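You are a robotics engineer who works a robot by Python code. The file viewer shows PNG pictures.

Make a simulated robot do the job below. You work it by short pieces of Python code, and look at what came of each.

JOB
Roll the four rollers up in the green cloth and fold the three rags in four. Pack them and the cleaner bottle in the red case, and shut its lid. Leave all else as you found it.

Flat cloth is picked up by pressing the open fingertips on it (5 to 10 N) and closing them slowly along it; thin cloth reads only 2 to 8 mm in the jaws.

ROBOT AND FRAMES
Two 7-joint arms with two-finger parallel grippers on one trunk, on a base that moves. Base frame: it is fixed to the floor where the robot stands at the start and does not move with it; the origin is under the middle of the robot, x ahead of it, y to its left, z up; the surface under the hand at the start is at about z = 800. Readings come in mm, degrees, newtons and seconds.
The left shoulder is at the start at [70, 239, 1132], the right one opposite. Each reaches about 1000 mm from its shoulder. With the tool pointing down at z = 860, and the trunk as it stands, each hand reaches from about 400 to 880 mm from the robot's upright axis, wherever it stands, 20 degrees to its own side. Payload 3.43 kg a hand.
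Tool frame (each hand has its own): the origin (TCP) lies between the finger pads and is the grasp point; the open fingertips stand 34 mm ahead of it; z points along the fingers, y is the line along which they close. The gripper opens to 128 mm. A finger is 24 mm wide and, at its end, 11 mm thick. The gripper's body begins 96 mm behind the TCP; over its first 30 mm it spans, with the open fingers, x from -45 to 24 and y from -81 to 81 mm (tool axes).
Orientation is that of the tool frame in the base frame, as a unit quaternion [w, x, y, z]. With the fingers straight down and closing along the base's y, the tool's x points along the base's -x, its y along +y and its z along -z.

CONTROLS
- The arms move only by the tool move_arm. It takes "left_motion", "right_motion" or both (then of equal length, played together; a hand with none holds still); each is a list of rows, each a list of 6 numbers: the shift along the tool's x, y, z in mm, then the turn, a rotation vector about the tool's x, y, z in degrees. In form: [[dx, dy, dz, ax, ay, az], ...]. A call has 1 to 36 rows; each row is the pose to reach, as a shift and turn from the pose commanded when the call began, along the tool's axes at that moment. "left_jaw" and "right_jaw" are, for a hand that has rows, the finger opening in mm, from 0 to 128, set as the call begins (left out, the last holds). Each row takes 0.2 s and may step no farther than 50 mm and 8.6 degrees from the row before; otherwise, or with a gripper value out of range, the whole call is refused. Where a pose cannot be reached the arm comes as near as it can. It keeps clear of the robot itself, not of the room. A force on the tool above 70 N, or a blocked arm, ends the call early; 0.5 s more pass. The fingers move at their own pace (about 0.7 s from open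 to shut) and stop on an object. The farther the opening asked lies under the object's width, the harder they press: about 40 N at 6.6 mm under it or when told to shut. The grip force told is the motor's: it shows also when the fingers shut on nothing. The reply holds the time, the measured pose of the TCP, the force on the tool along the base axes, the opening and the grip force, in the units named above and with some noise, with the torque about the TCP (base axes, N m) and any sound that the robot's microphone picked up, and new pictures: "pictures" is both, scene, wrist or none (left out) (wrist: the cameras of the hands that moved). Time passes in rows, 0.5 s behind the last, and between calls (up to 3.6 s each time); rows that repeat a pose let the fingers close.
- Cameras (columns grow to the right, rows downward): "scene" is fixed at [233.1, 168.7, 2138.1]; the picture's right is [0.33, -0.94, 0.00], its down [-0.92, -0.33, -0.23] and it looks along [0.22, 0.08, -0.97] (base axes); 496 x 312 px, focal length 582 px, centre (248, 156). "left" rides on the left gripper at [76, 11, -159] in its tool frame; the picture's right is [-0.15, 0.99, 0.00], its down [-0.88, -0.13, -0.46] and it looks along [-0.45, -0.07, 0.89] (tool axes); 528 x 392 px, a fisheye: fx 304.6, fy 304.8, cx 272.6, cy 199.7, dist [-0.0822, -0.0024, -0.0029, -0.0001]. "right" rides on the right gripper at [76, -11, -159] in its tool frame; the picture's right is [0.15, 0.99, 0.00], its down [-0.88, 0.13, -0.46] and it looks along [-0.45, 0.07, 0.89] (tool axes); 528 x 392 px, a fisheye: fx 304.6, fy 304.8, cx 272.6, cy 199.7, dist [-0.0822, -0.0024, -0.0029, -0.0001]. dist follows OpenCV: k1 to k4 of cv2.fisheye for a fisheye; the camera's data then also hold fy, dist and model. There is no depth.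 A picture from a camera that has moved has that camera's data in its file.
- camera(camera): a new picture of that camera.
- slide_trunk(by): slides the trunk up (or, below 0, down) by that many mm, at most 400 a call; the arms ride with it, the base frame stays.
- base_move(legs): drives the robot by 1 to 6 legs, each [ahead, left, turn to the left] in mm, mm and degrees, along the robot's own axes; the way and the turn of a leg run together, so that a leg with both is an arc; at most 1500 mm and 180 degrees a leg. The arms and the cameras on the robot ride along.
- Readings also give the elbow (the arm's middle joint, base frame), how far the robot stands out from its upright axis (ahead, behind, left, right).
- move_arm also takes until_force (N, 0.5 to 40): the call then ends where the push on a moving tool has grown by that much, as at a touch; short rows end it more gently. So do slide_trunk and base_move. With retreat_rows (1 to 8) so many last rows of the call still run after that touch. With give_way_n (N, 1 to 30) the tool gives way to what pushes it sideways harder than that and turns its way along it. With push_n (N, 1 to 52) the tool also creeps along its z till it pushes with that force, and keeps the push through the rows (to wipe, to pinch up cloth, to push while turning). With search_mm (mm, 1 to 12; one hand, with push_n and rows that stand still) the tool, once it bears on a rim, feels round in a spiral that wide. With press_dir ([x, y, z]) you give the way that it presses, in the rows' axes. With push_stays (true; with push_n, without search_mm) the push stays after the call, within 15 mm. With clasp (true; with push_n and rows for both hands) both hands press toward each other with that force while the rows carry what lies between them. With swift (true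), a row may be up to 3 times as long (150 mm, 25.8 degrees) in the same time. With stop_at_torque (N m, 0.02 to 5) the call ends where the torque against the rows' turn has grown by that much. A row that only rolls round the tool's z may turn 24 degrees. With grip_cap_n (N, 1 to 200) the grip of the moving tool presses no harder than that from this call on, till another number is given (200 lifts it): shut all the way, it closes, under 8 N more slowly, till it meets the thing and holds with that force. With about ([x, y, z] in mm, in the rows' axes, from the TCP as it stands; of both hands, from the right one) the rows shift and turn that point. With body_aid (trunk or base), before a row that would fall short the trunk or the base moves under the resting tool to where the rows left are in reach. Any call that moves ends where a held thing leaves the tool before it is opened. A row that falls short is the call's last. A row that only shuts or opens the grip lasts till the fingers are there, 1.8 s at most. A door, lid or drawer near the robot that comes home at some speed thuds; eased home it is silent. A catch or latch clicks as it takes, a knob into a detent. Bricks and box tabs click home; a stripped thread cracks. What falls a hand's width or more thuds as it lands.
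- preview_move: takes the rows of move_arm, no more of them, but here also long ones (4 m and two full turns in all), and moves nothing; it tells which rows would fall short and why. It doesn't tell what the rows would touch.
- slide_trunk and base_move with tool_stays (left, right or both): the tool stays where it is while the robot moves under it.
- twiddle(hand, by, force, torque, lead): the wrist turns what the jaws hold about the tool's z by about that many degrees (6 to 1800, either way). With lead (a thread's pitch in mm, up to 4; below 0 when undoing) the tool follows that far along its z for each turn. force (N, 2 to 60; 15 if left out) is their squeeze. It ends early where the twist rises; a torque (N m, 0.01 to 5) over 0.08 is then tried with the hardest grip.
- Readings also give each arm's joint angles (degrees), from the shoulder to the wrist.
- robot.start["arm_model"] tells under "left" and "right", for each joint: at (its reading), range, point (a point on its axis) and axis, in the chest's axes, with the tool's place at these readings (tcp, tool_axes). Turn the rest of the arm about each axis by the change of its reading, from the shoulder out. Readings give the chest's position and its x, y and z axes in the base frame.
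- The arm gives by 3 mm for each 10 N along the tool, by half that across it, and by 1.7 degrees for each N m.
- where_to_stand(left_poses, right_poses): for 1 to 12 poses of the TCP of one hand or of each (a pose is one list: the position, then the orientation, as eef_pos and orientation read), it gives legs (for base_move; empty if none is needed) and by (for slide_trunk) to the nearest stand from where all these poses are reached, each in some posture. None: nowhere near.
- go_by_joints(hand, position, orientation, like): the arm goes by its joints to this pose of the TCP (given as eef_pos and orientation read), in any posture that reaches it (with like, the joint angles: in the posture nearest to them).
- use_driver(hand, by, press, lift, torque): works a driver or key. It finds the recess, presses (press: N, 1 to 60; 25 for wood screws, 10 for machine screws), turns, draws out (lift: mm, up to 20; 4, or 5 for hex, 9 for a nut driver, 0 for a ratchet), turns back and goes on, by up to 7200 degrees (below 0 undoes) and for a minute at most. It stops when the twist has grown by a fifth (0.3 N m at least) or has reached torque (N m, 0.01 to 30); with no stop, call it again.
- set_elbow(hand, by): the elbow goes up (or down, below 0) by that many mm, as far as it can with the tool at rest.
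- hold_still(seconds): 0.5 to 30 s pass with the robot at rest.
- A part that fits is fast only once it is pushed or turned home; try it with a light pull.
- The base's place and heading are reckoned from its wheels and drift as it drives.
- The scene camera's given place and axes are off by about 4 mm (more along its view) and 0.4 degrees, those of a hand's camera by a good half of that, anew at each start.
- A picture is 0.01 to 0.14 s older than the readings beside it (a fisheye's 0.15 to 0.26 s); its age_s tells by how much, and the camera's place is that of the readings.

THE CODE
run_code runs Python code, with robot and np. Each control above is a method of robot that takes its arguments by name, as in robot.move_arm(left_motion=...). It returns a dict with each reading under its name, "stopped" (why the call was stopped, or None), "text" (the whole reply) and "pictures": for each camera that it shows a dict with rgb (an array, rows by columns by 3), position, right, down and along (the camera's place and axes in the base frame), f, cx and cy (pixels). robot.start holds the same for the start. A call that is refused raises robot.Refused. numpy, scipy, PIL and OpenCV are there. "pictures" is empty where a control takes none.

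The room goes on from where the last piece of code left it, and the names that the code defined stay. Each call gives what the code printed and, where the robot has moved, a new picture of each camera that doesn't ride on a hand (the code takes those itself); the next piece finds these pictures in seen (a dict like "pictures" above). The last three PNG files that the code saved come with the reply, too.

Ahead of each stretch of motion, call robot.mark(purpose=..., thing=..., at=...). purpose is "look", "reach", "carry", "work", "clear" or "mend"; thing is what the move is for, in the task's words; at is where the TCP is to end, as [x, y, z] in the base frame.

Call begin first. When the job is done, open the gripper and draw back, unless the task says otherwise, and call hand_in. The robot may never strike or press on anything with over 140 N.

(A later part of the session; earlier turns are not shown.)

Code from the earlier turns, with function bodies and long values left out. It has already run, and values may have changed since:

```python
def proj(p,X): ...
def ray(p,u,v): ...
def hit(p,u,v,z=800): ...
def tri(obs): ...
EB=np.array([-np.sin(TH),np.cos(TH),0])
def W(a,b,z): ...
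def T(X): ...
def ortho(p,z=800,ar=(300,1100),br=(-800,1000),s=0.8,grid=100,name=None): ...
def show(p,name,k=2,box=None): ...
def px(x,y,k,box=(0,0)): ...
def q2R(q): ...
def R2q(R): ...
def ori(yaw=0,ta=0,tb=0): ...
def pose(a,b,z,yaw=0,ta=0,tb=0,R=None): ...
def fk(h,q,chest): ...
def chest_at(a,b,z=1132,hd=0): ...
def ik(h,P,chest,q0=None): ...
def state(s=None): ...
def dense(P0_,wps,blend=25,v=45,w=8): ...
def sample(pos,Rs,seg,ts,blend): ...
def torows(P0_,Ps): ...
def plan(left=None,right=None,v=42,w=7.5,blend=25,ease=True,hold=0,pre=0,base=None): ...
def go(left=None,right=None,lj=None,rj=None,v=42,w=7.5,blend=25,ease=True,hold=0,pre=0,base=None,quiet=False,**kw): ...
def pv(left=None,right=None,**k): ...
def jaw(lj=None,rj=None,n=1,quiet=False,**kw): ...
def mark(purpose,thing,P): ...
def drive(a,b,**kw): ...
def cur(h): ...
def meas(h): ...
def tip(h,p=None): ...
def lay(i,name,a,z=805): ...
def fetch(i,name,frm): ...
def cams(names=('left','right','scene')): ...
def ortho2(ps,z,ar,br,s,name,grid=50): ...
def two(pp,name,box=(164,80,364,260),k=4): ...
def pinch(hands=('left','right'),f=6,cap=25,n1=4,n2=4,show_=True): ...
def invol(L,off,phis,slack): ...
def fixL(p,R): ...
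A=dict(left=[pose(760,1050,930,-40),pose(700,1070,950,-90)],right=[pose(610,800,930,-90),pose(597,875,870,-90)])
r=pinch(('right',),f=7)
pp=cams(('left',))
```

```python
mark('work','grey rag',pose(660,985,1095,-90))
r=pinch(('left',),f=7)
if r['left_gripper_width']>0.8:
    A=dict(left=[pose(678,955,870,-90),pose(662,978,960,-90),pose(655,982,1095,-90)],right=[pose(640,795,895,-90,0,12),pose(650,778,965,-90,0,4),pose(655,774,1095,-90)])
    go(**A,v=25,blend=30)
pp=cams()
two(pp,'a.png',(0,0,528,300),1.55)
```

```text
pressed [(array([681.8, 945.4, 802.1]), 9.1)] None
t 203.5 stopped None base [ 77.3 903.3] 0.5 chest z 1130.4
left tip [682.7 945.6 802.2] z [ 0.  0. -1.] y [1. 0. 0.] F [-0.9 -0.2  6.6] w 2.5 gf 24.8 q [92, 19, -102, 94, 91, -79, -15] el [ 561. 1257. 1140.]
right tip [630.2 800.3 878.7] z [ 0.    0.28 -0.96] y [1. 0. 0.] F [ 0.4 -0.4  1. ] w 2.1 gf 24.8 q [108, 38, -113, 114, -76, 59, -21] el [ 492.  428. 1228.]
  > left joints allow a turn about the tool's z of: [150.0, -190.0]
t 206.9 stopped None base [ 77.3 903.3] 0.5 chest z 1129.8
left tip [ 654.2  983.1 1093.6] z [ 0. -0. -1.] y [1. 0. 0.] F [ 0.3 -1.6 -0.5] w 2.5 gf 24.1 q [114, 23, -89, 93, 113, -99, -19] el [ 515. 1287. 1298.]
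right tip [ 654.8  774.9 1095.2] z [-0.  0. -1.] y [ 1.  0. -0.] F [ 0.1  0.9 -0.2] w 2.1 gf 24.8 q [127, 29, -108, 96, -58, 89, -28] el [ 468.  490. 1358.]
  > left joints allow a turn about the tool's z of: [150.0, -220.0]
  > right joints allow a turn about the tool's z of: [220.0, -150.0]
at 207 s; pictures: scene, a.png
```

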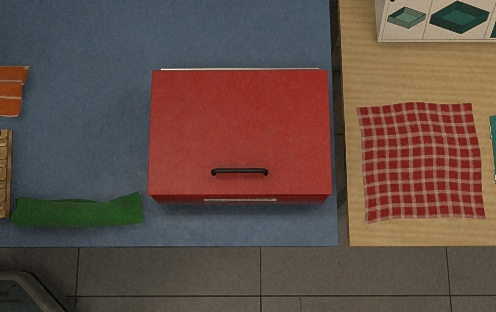

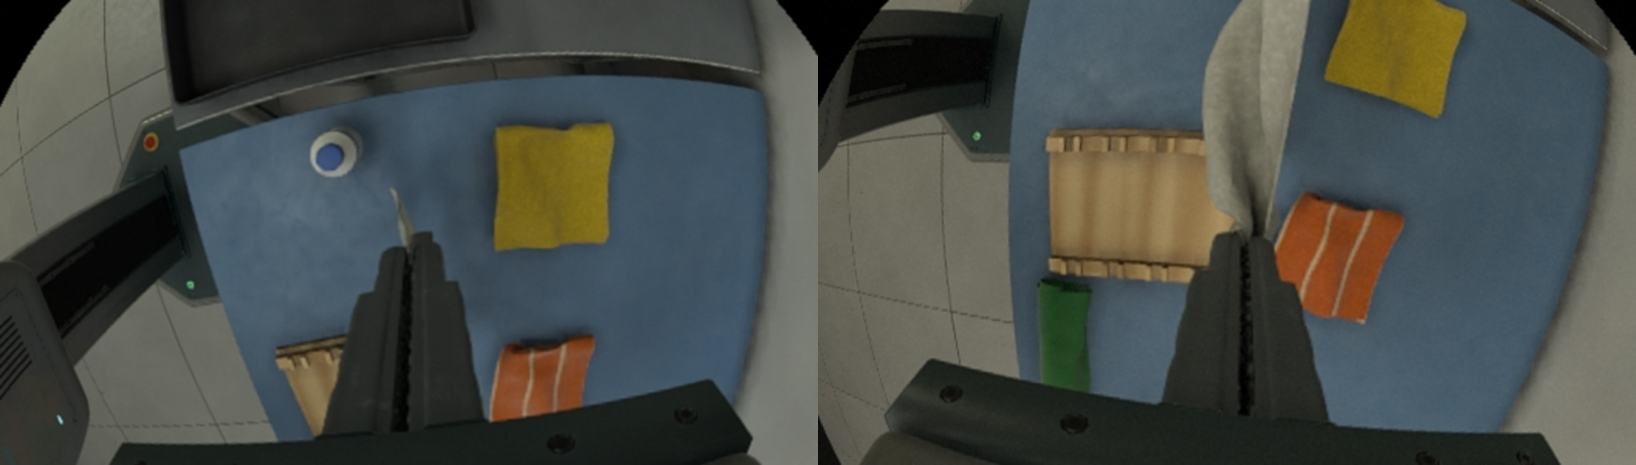

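```python
mark('carry','grey rag',pose(615,565,1095,-90))
drive(40,487)
pp=cams()
two(pp,'a.png',(0,0,528,300),1.55)
show(pp['scene'],'b.png',5,(0,0,220,240))
```

```text
t 209.4 stopped None base [ 39.6 500.6] 0.6 chest z 1129.8
left tip [ 615.4  578.5 1093.9] z [ 0.  0. -1.] y [1. 0. 0.] F [-0.5 -1.4 -0.2] w 2.5 gf 24.4 q [114, 23, -89, 93, 113, -99, -19] el [ 475.  885. 1298.]
right tip [ 617.5  370.2 1095. ] z [-0.  0. -1.] y [ 1.    0.01 -0.  ] F [0.2 0.3 0.2] w 2.1 gf 24.3 q [127, 29, -108, 96, -58, 89, -28] el [ 432.   88. 1358.]
at 210 s; pictures: scene, a.png, b.png
```

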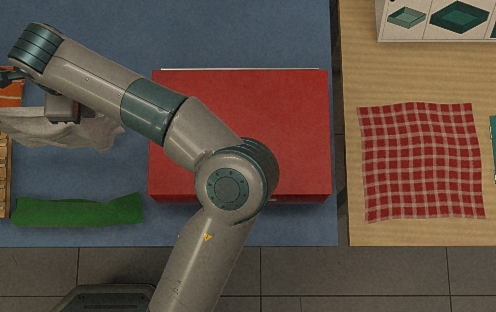

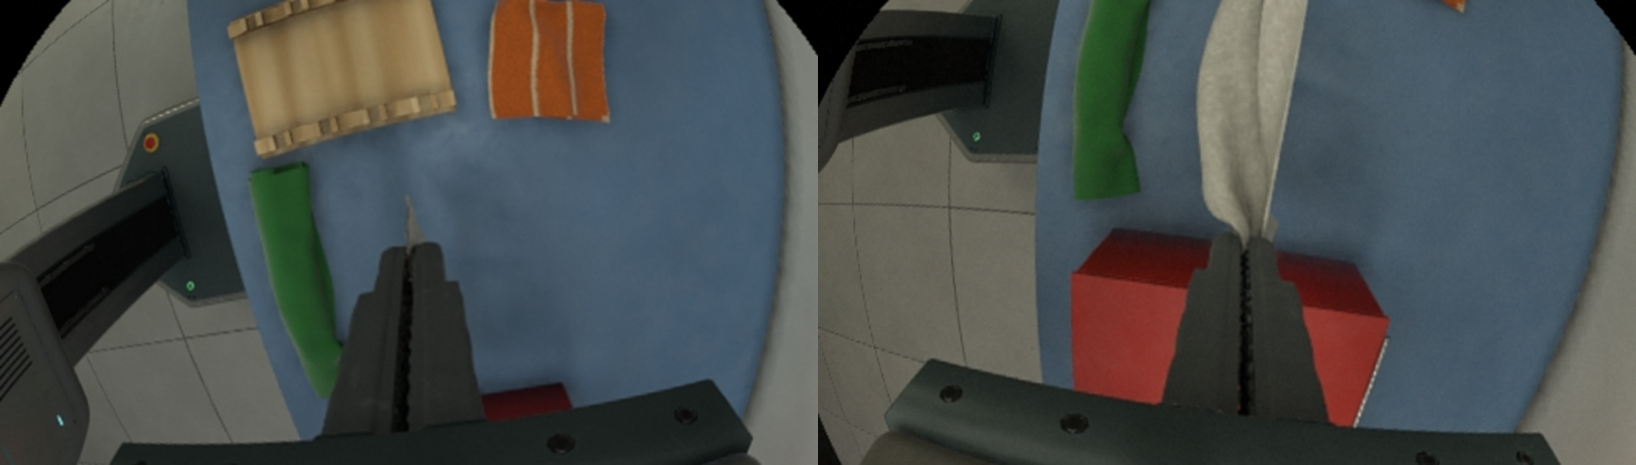

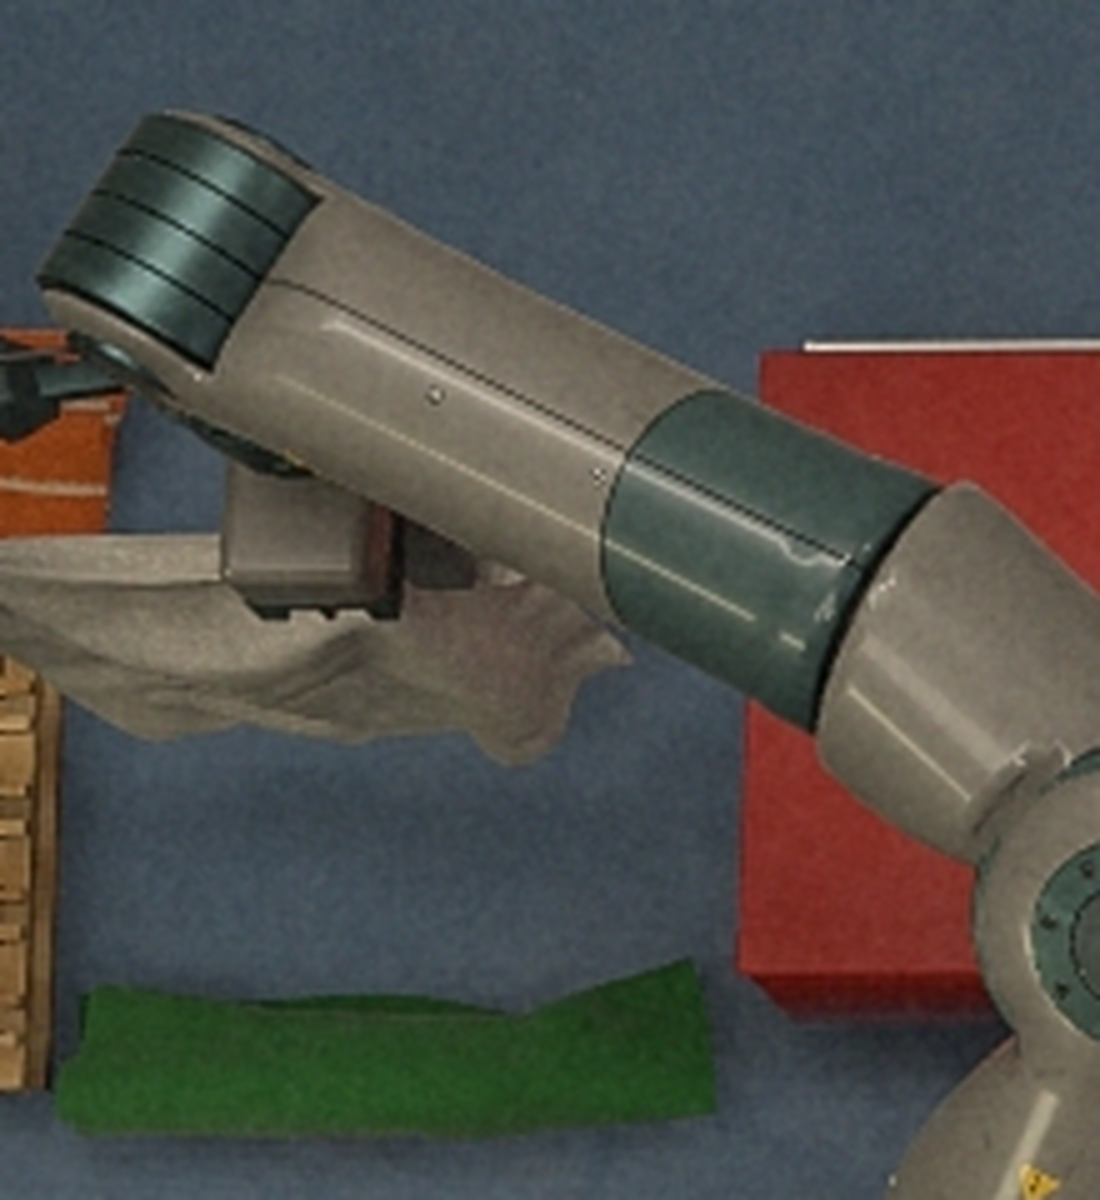

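```python
path=[(560,1062,0),(572,1035,0),(680,932,-4),(770,840,-8),(800,812,-8),(808,805,-6)]
A=dict(left=[pose(a,571,z,-90,t) for a,z,t in path],right=[pose(a,362,z,-90,t) for a,z,t in path])
pv(**A,v=22)
mark('work','grey rag',A['left'][-1])
go(**A,v=22,blend=20)
pp=cams()
ortho2([pp['left'],pp['right']],803,(500,860),(300,640),2.3,'a.png',grid=25)
show(pp['scene'],'b.png',5,(0,0,220,240))
```

```text
every row is in reach
t 217.6 stopped None base [ 39.6 500.6] 0.6 chest z 1130.5
left tip [809.1 572.3 804.9] z [-0.11 -0.   -0.99] y [ 0.99 -0.   -0.11] F [-0.5 -1.4  0.3] w 2.5 gf 25.0 q [88, 3, -96, 37, 97, -89, -56] el [ 536.  733. 1110.]
right tip [807.8 363.2 805.4] z [-0.11 -0.   -0.99] y [ 0.99 -0.   -0.11] F [-0.2  1.5  0.5] w 2.1 gf 24.6 q [94, 12, -114, 47, -68, 81, -57] el [ 538.  210. 1148.]
  > left joints allow a turn about the tool's z of: [110.0, -230.0]
  > right joints allow a turn about the tool's z of: [240.0, -110.0]
at 218 s; pictures: scene, a.png, b.png
```

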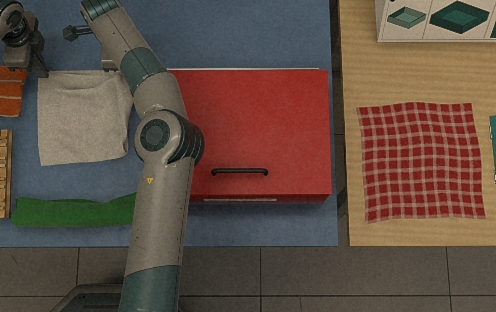

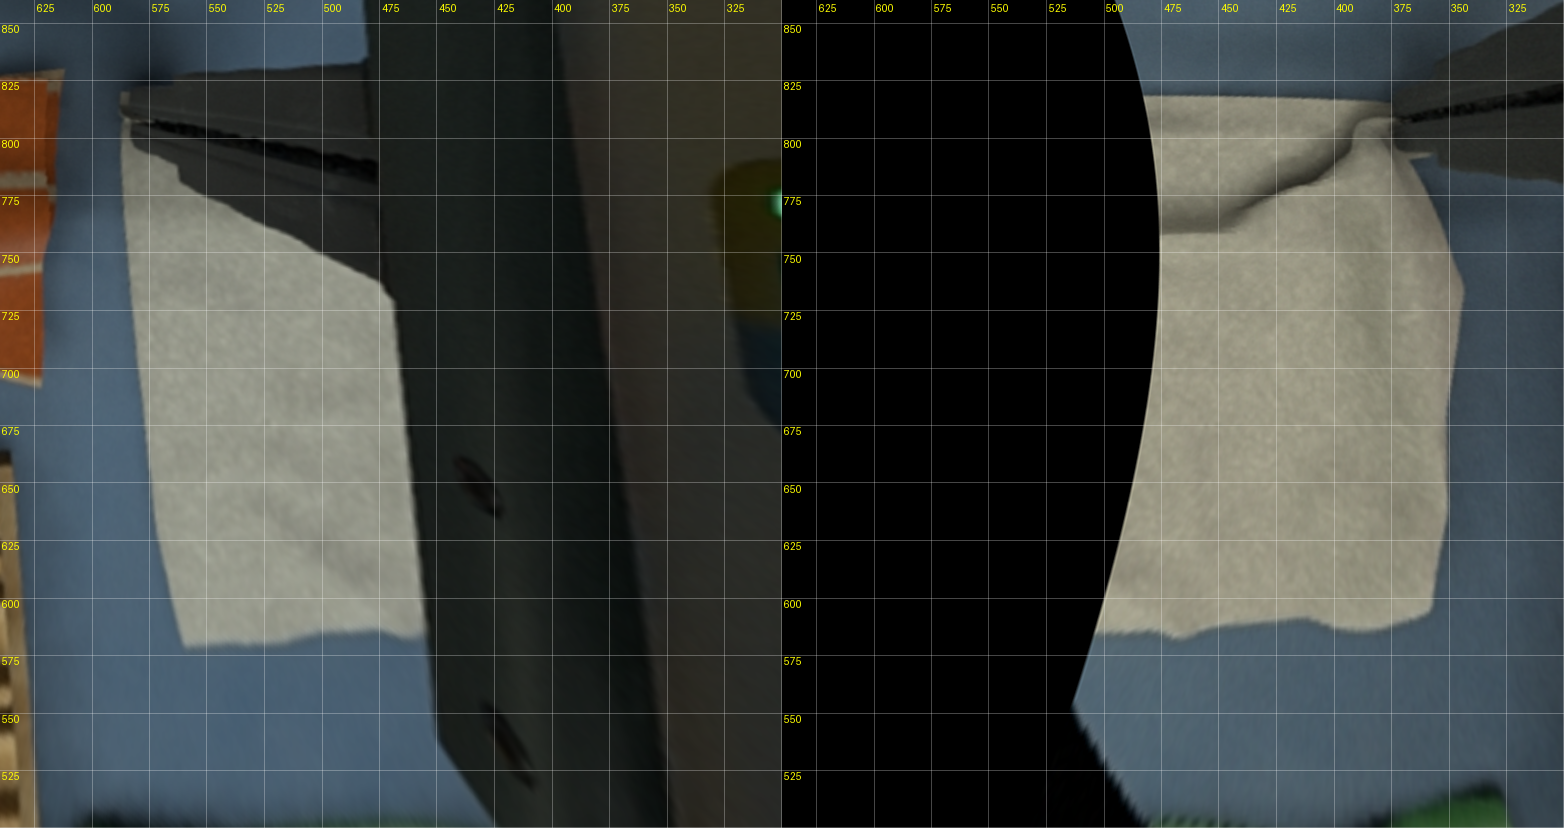

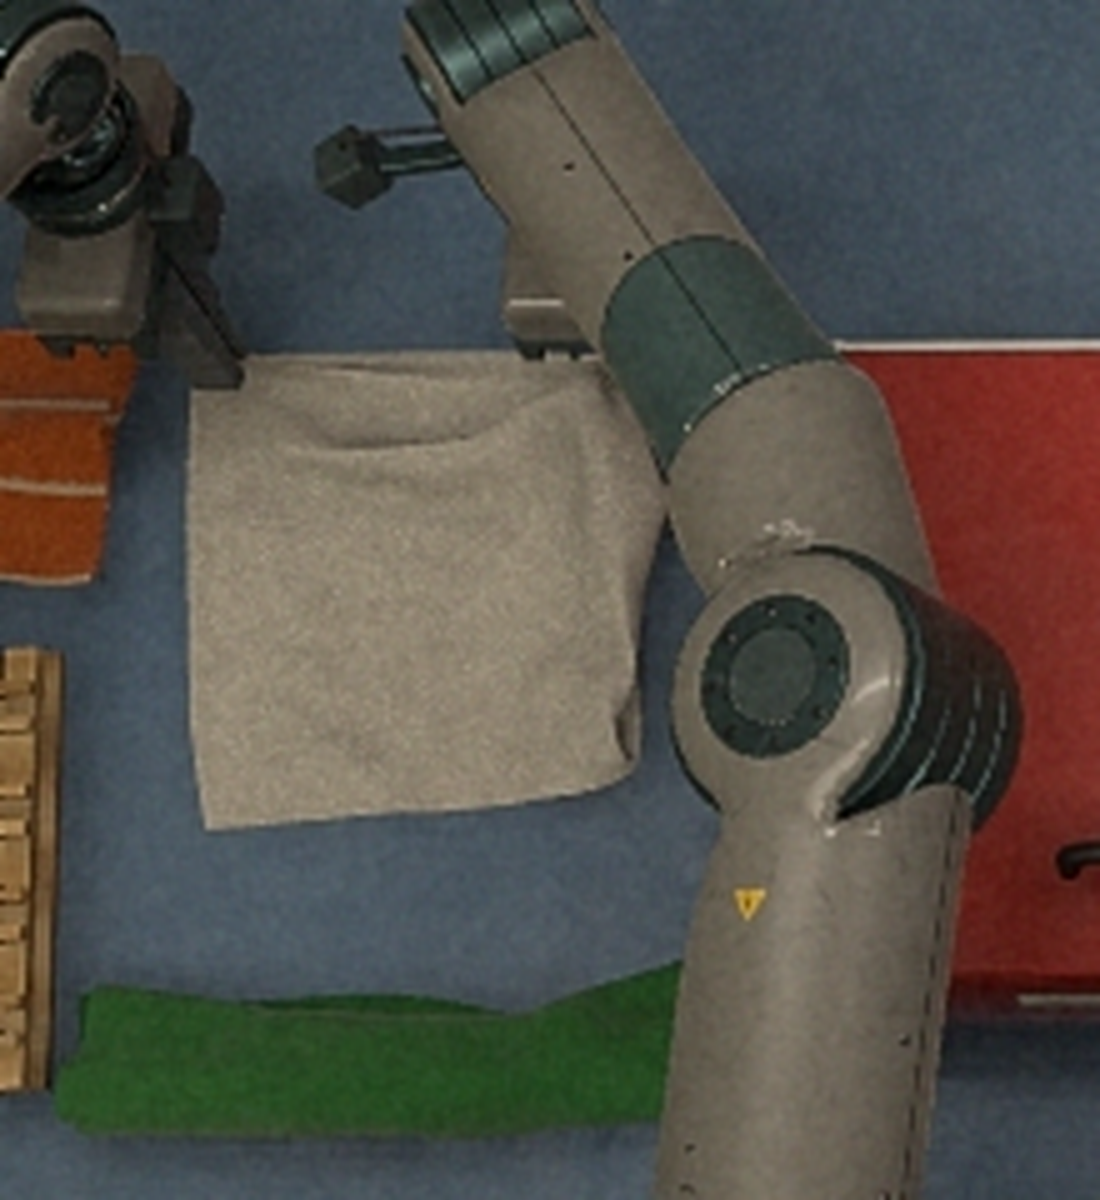

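```python
mark('clear','grey rag',pose(835,571,860,-90))
go(left=[pose(820,572,804.5,-90,-3),pose(838,574,805,-90,0),pose(835,574,870,-90,0)],right=[pose(820,358,804.5,-90,-3),pose(838,350,805,-90,0),pose(835,352,870,-90,0)],lj=20,rj=20,v=16,pre=1,blend=8,grip_cap_n=200)
pp=cams()
ortho2([pp['left'],pp['right']],803,(540,900),(300,640),2.3,'a.png',grid=25)
show(pp['scene'],'b.png',6,(0,40,180,200))
```

```text
t 220.6 stopped None base [ 39.6 500.6] 0.6 chest z 1129.6
left tip [833.5 573.8 869.5] z [ 0.01 -0.   -1.  ] y [1.   0.   0.01] F [-0.5  0.1 -0.5] w 20.3 gf 0.0 q [94, 5, -98, 42, 98, -87, -54] el [ 536.  748. 1154.]
right tip [835.1 352.  870.3] z [ 0.  0. -1.] y [1. 0. 0.] F [ 0.   0.3 -0.2] w 20.1 gf 0.1 q [100, 14, -114, 50, -69, 80, -57] el [ 533.  194. 1190.]
  > left joints allow a turn about the tool's z of: [110.0, -230.0]
  > right joints allow a turn about the tool's z of: [240.0, -110.0]
at 221 s; pictures: scene, a.png, b.png
```

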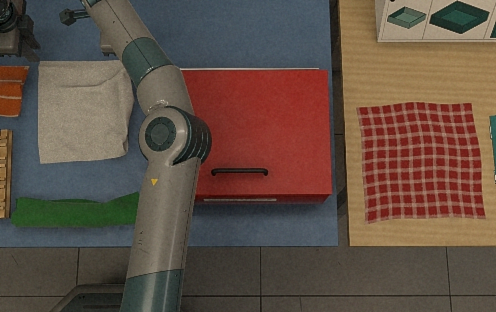

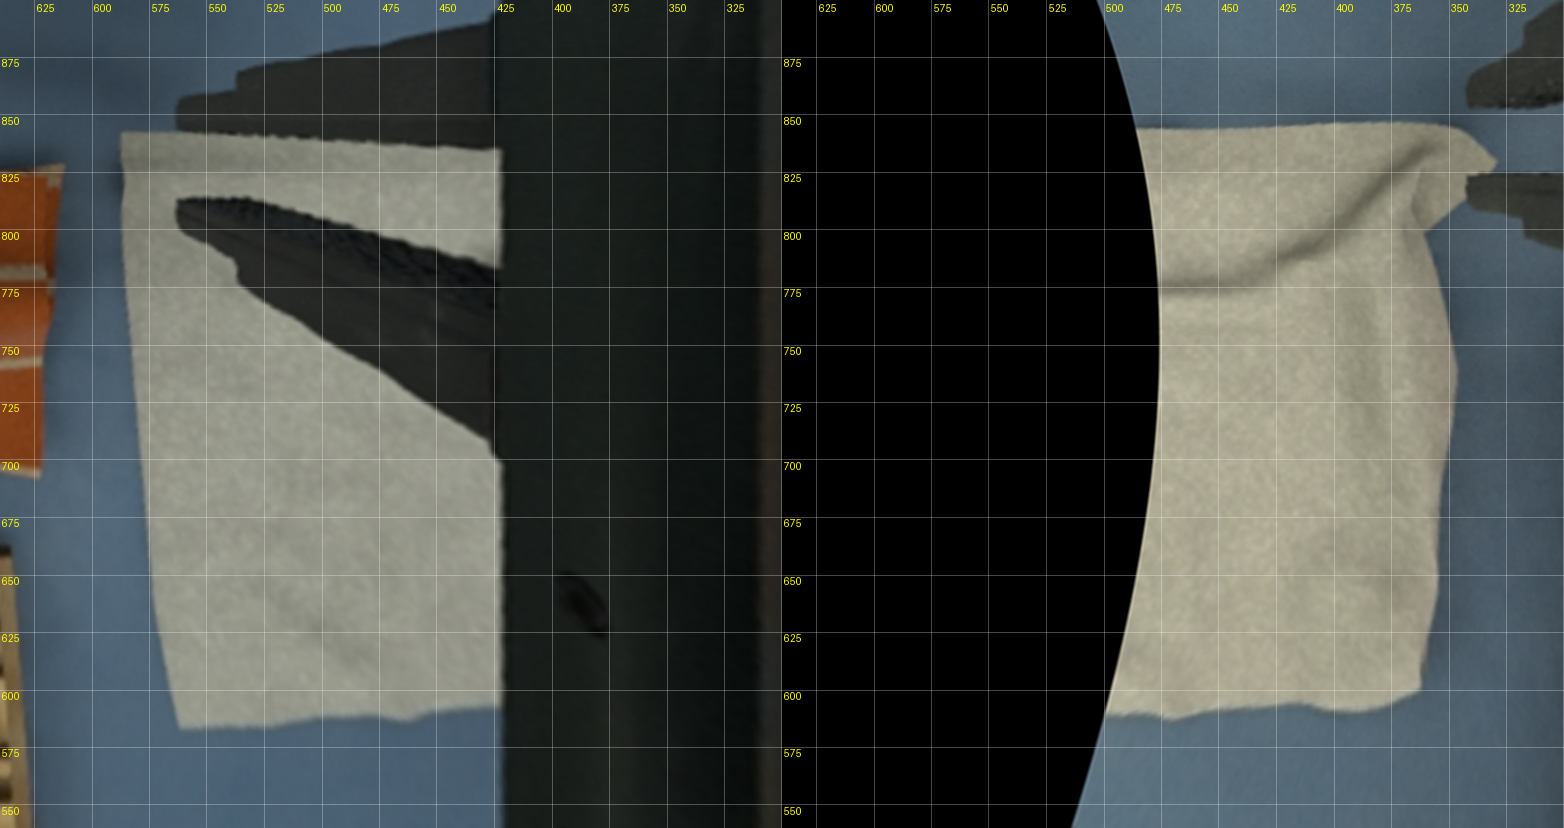

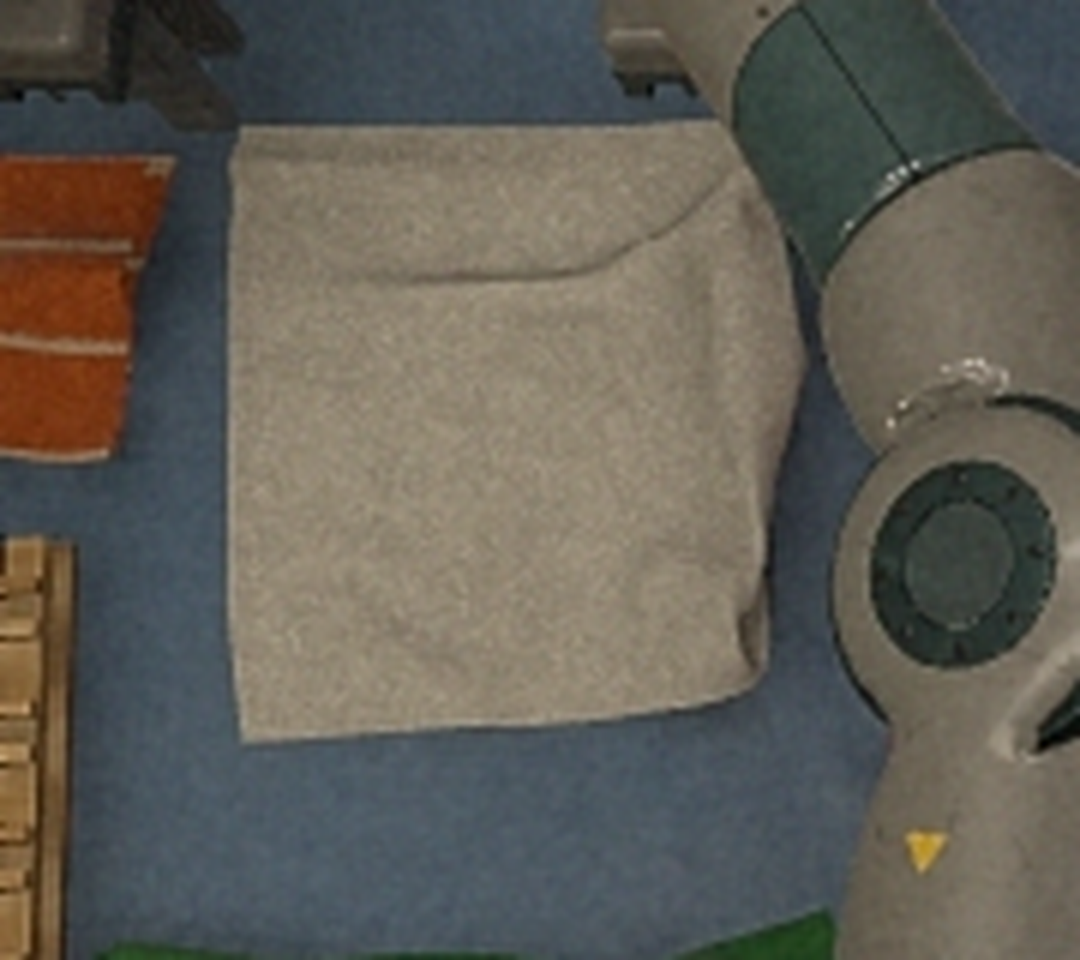

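```python
mark('reach','grey rag',pose(810,452,803,5))
A=dict(left=[pose(832,570,875,-70),pose(822,520,875,-30),pose(810,452,860,5)],right=[pose(720,360,880,-70),pose(635,395,880,-30),pose(622,435,860,5)])
pv(**A,blend=40)
go(**A,lj=28,rj=28,blend=40)
pp=cams()
ortho2([pp['left'],pp['right']],803,(540,900),(300,640),2.3,'a.png',grid=25)
show(pp['right'],'b.png',3,(60,0,460,280))
```

```text
every row is in reach
t 224.6 stopped None base [ 39.6 500.6] 0.6 chest z 1129.7
left tip [810.6 452.5 860.5] z [-0.  0. -1.] y [-0.08  1.    0.  ] F [0.4 0.7 0.1] w 28.3 gf 0.1 q [92, -10, -98, 30, 98, -88, 44] el [ 524.  641. 1143.]
right tip [621.7 434.5 859.3] z [ 0. -0. -1.] y [-0.09  1.   -0.  ] F [ 0.4 -0.4  0.3] w 28.1 gf 0.0 q [104, 23, -109, 103, -80, 74, -108] el [ 510.  126. 1218.]
  > left joints allow a turn about the tool's z of: [210.0, -130.0]
  > right joints allow a turn about the tool's z of: [300.0, -60.0]
at 225 s; pictures: scene, a.png, b.png
```

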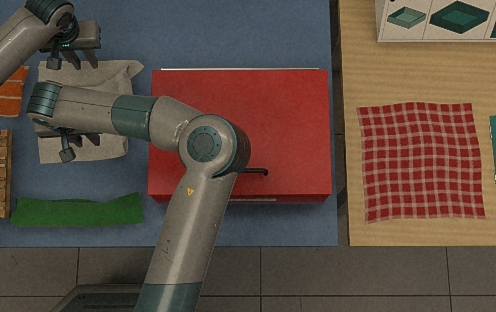

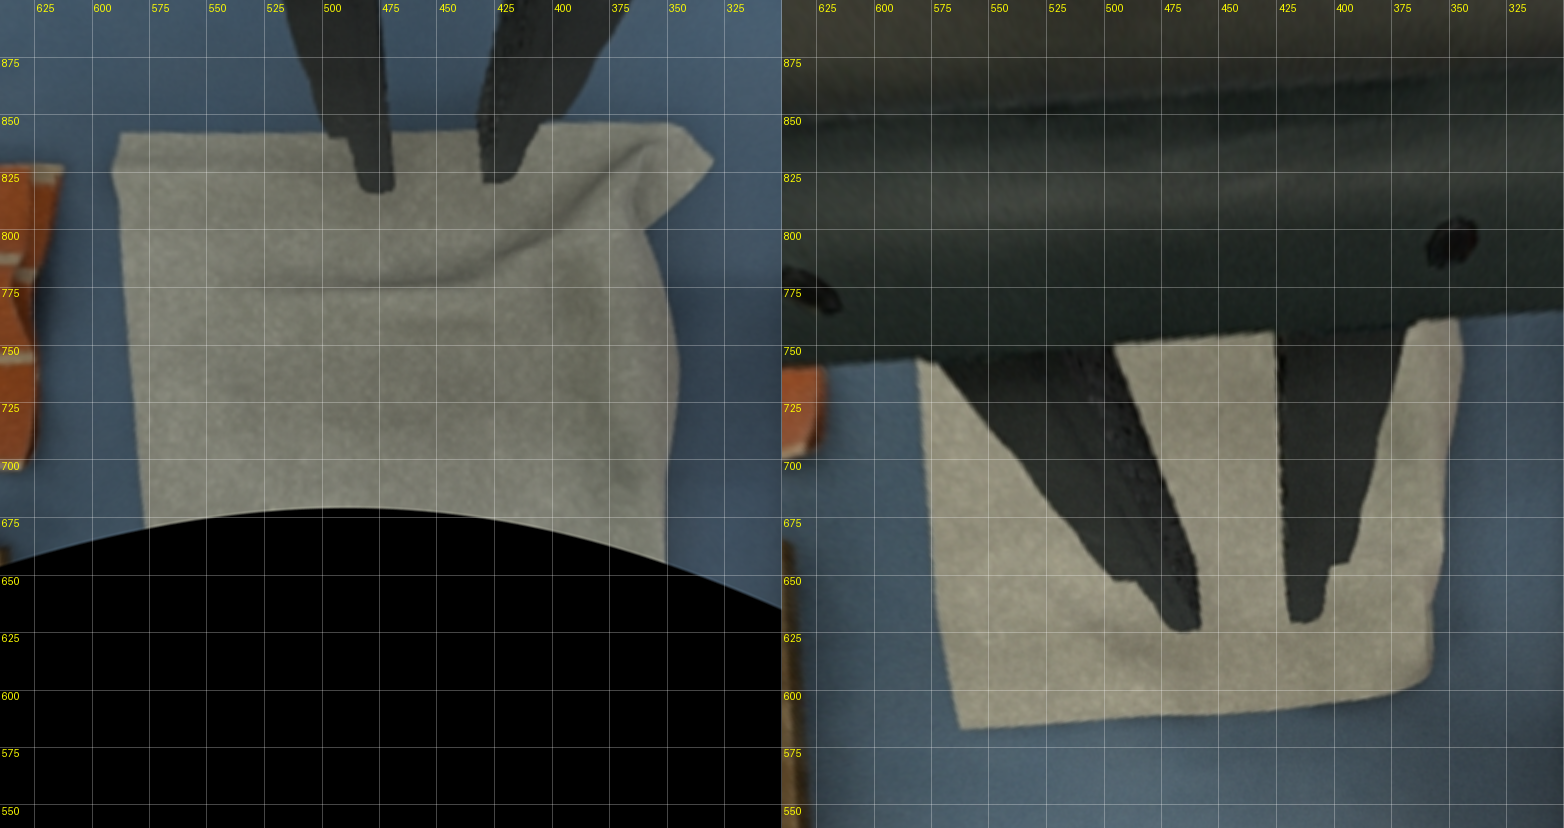

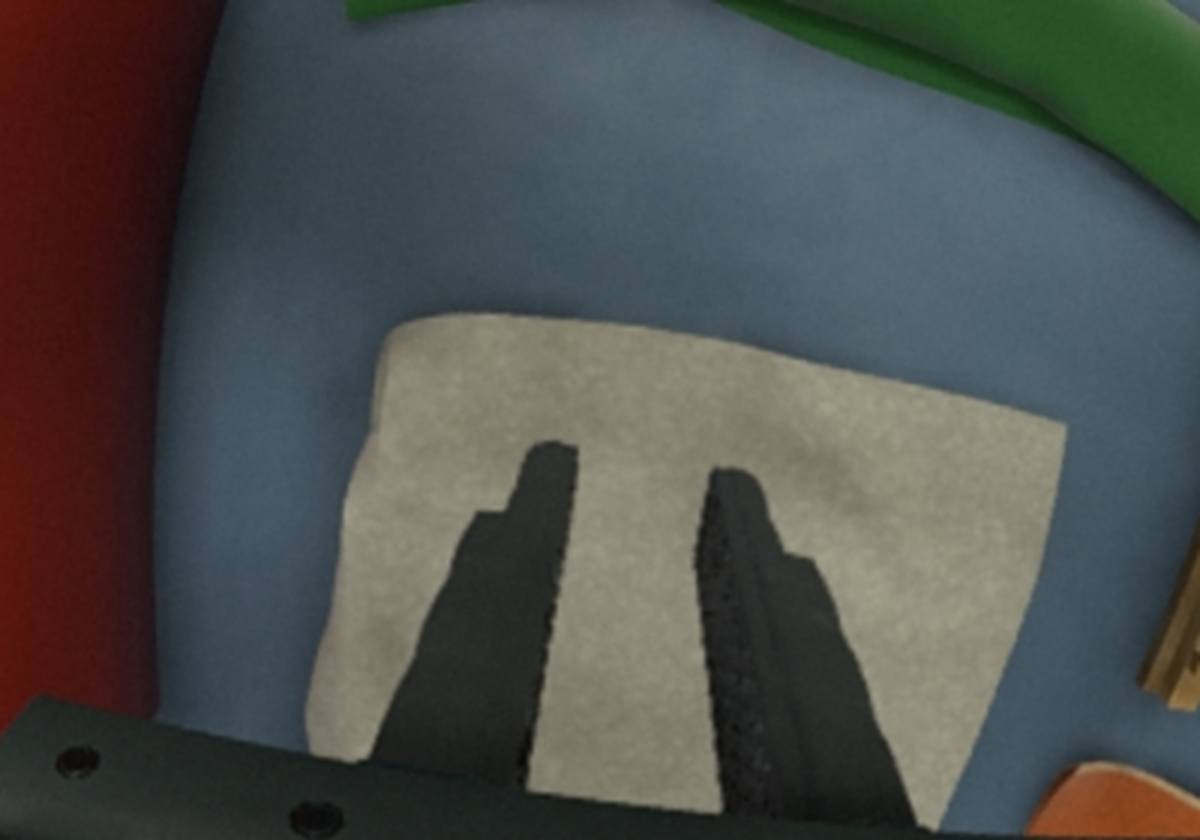

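```python
go(left=[pose(812,454,805,5)],right=[pose(622,436,805,5)],v=25,quiet=True)
mark('work','grey rag',pose(812,454,801,5))
r=pinch(f=7)
if min(r['left_gripper_width'],r['right_gripper_width'])>0.8:
    go(left=[pose(813,454,880,5),pose(815,440,965,0)],right=[pose(620,436,880,5),pose(615,440,965,0)],v=22)
pp=cams()
two(pp,'a.png',(0,0,528,300),1.55)
show(pp['scene'],'b.png',6,(0,20,180,200))
```

```text
pressed [(array([812.1, 454.3, 802. ]), 8.1), (array([623. , 436.5, 801.4]), 7.6)] None
t 229.4 stopped None base [ 39.6 500.6] 0.6 chest z 1129.4
left tip [811.9 453.7 802. ] z [ 0. -0. -1.] y [-0.09  1.   -0.  ] F [-0.6  0.5  7.3] w 2.3 gf 23.9 q [88, -11, -102, 28, 99, -83, 43] el [ 523.  634. 1110.]
right tip [623.2 436.7 801.4] z [ 0. -0. -1.] y [-0.08  1.   -0.  ] F [0.1 0.3 6.7] w 2.3 gf 23.8 q [100, 22, -112, 102, -85, 70, -107] el [ 519.  134. 1185.]
  > left joints allow a turn about the tool's z of: [210.0, -130.0]
  > right joints allow a turn about the tool's z of: [290.0, -60.0]
t 231.8 stopped None base [ 39.6 500.6] 0.6 chest z 1130.3
left tip [814.8 443.2 943.2] z [-0.  0. -1.] y [-0.02  1.    0.  ] F [ 0.3  0.5 -0.1] w 2.3 gf 24.2 q [98, -18, -99, 12, 102, -95, 31] el [ 502.  581. 1181.]
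right tip [615.6 438.5 953.4] z [-0.  0. -1.] y [-0.01  1.    0.  ] F [ 0.5 -0.5 -0.2] w 2.3 gf 24.1 q [112, 24, -105, 102, -72, 80, -105] el [ 494.  124. 1272.]
  > left hand out of reach, approached as far as the arm can: row 8 (row 8: the arm is stretched; short by 11.0 mm and 1.0 degrees)
  > left joints allow a turn about the tool's z of: [200.0, -140.0]
  > right joints allow a turn about the tool's z of: [60.0, -70.0]
at 232 s; pictures: scene, a.png, b.png
```

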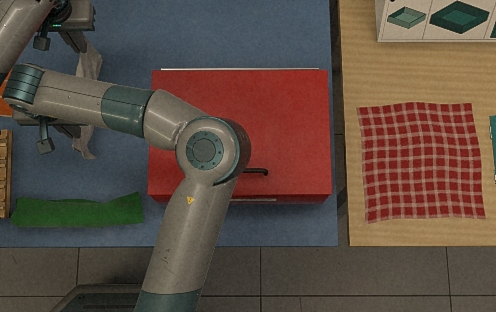

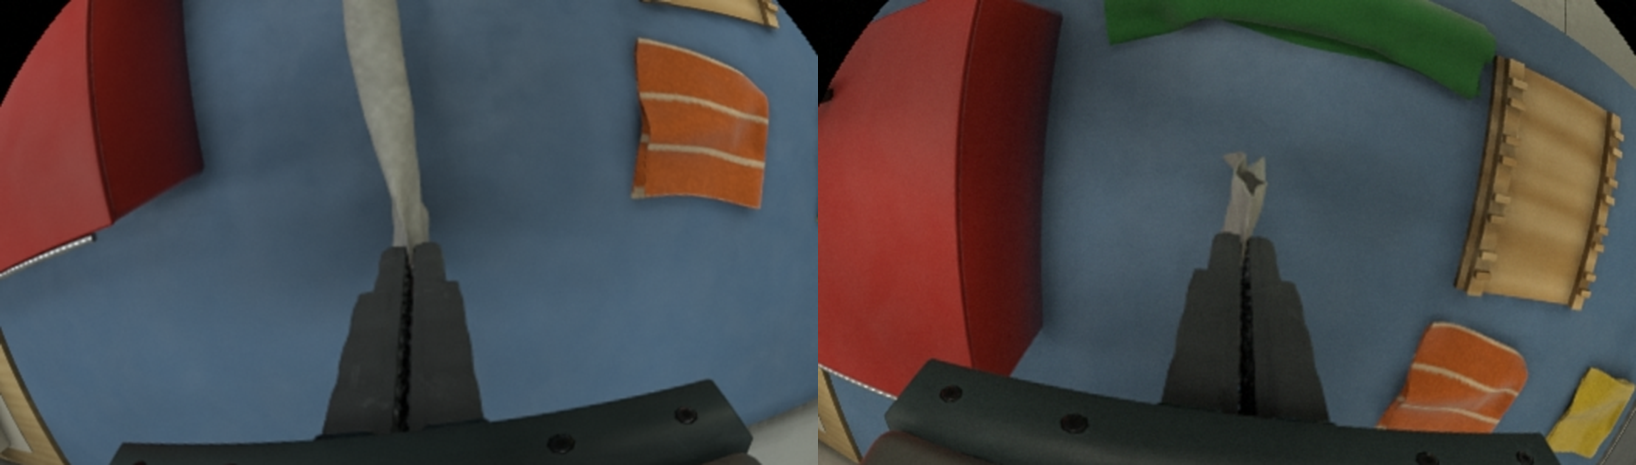

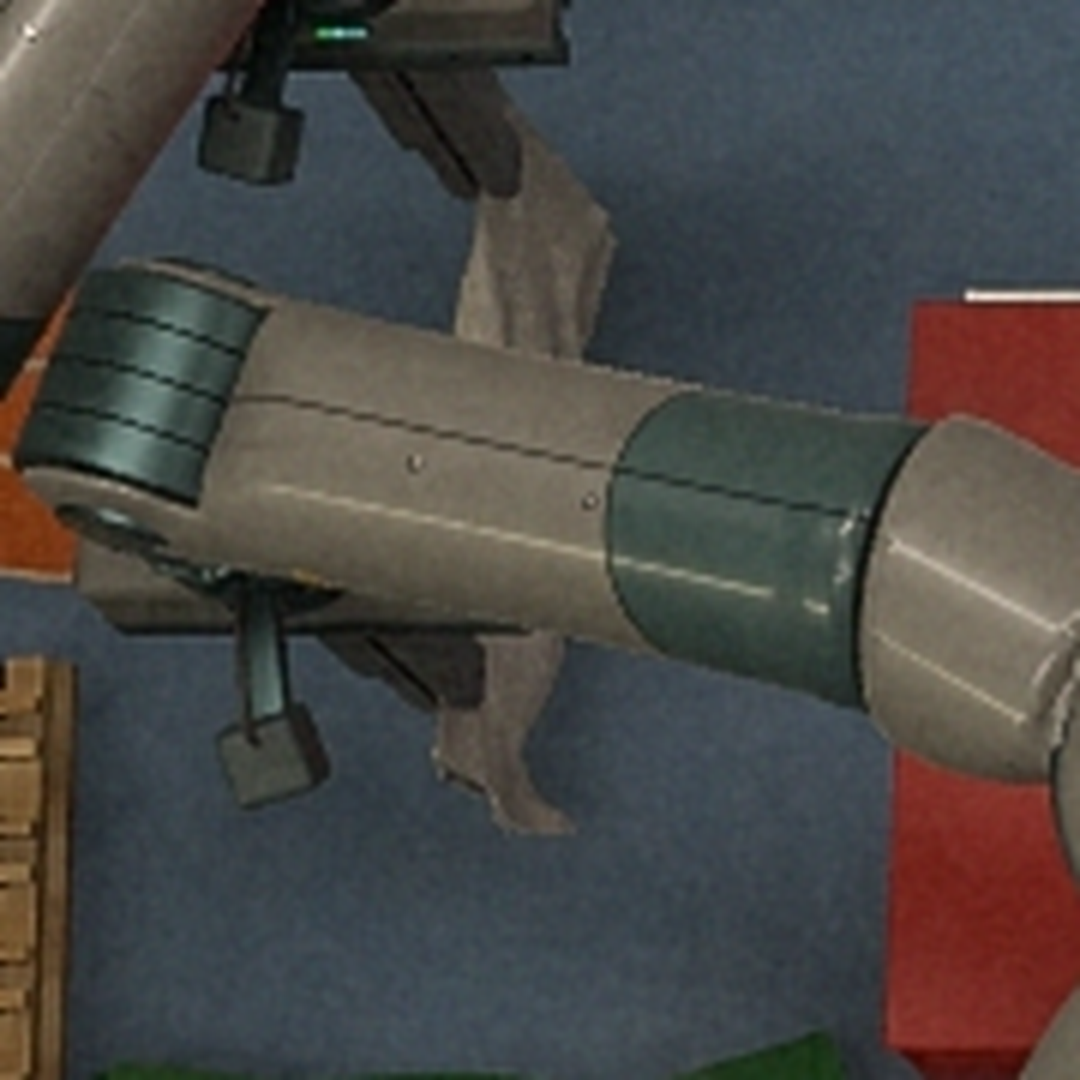

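```python
show(pp['right'],'a.png',10,(230,80,320,170))
show(pp['left'],'b.png',5,(180,0,330,180))
X,e=tri([(pp['scene'],*px(575,832,6,(0,20))),(pp['right'],262.3,100.8)]);print(T(X).round(1),e)
X,e=tri([(pp['scene'],*px(505,832,6,(0,20))),(pp['right'],288,101.5)]);print(T(X).round(1),e)
for uv in [(575,832),(520,750),(560,660),(585,350),(615,240),(608,210)]:
    u,v=px(*uv,6,(0,20)); d=ray(pp['scene'],u,v); o=pp['scene']['position']
    print(uv,[T(o+d*(bb-T(o)[1])/(d@EB)).round(0) for bb in (430,440)])
```

```text
[589.5 425.4 816.4] [array([ 0.3, -0.9]), array([ 0.8, -1.6])]
[587.3 452.4 818.4] [array([ 0.1, -0.1]), array([ 0.1, -0.2])]
(575, 832) [array([591., 430., 801.]), array([600., 440., 764.])]
(520, 750) [array([603., 430., 884.]), array([612., 440., 849.])]
(560, 660) [array([651., 430., 838.]), array([661., 440., 802.])]
(585, 350) [array([781., 430., 831.]), array([795., 440., 794.])]
(615, 240) [array([842., 430., 796.]), array([858., 440., 759.])]
(608, 210) [array([850., 430., 810.]), array([865., 440., 773.])]
at 232 s; pictures: a.png, b.png
```

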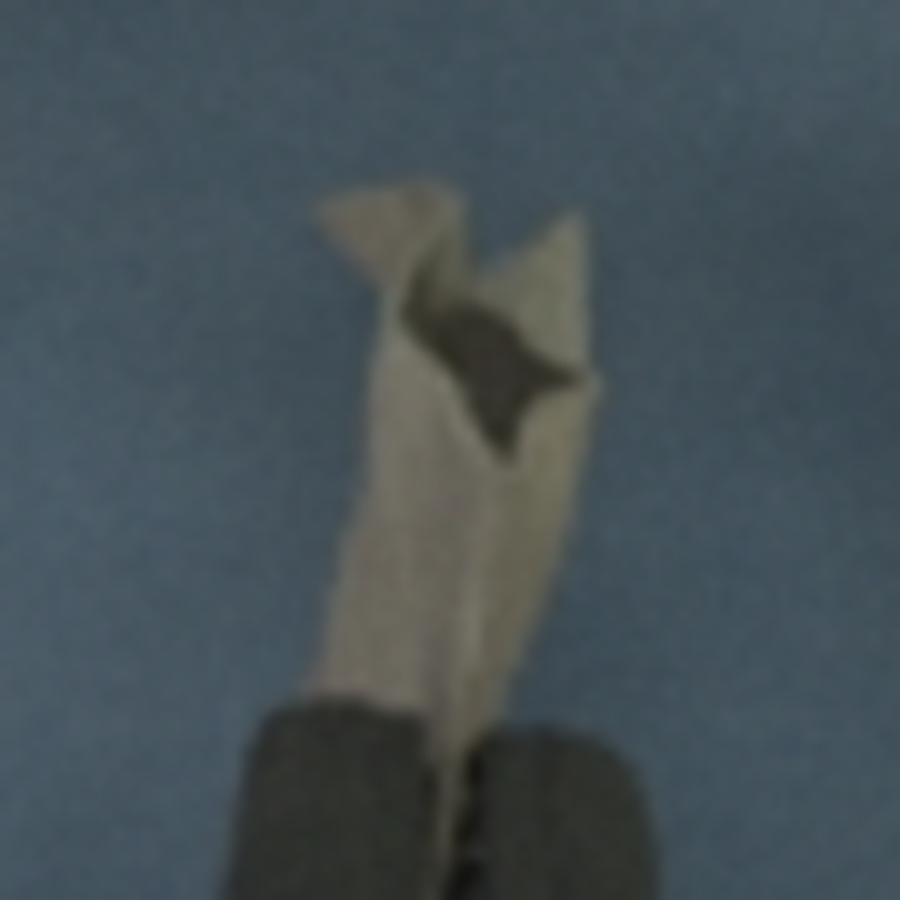

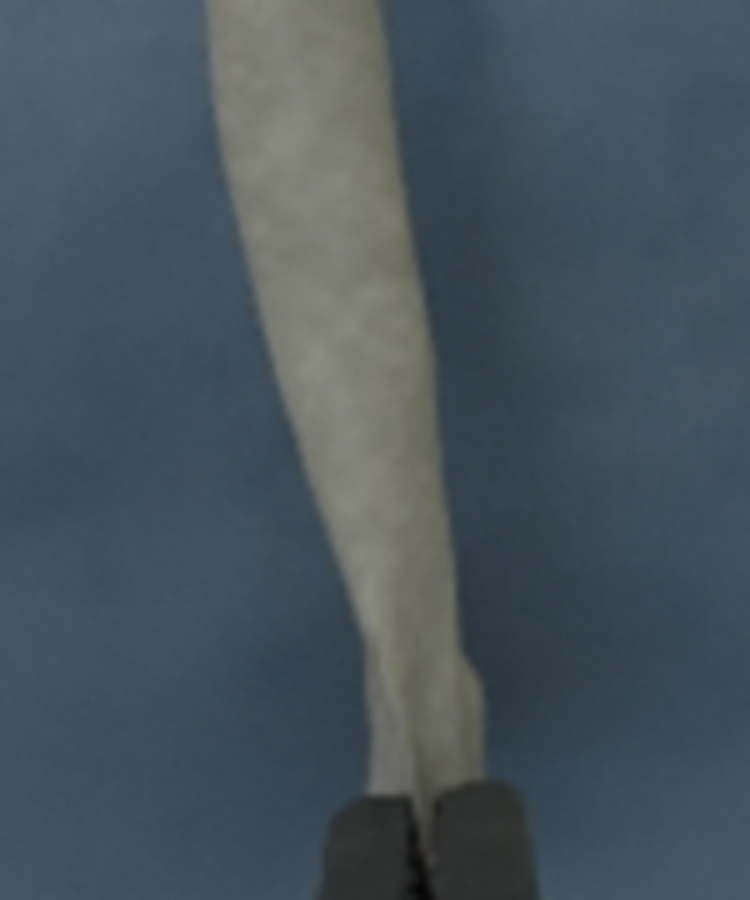

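```python
path=[(412,945,-4),(420,922,-8),(468,882,-13),(522,842,-18),(552,818,-21),(561,808,-21)]
A=dict(left=[pose(793,b,z,0,0,t) for b,z,t in path],right=[pose(590,b,z,0,0,t) for b,z,t in path])
r=robot.preview_move(**plan(**A,v=20,blend=15)); print(r['text'])
if 'every row is in reach' in r['text']:
    mark('work','grey rag',A['left'][-1])
    go(**A,v=20,blend=15)
    pp=cams()
    ortho2([pp['left'],pp['right']],804,(520,880),(340,680),2.3,'a.png',grid=25)
    show(pp['scene'],'b.png',6,(0,20,180,200))
```

```text
every row is in reach
t 236.9 stopped None base [ 39.6 500.6] 0.6 chest z 1128.8
left tip [791.4 561.7 806.5] z [-0.   -0.36 -0.93] y [-0.    0.93 -0.36] F [ 0.2 -1.3  0.1] w 2.3 gf 24.0 q [85, 20, -91, 63, 104, -71, 39] el [ 517.  862. 1092.]
right tip [589.7 560.9 807.7] z [ 0.   -0.36 -0.93] y [-0.    0.93 -0.36] F [ 0.7  0.1 -0.3] w 2.3 gf 24.1 q [101, -8, -116, 83, -76, 86, -94] el [ 527.  351. 1196.]
  > left joints allow a turn about the tool's z of: [210.0, -140.0]
  > right joints allow a turn about the tool's z of: [240.0, -70.0]
at 237 s; pictures: scene, a.png, b.png
```

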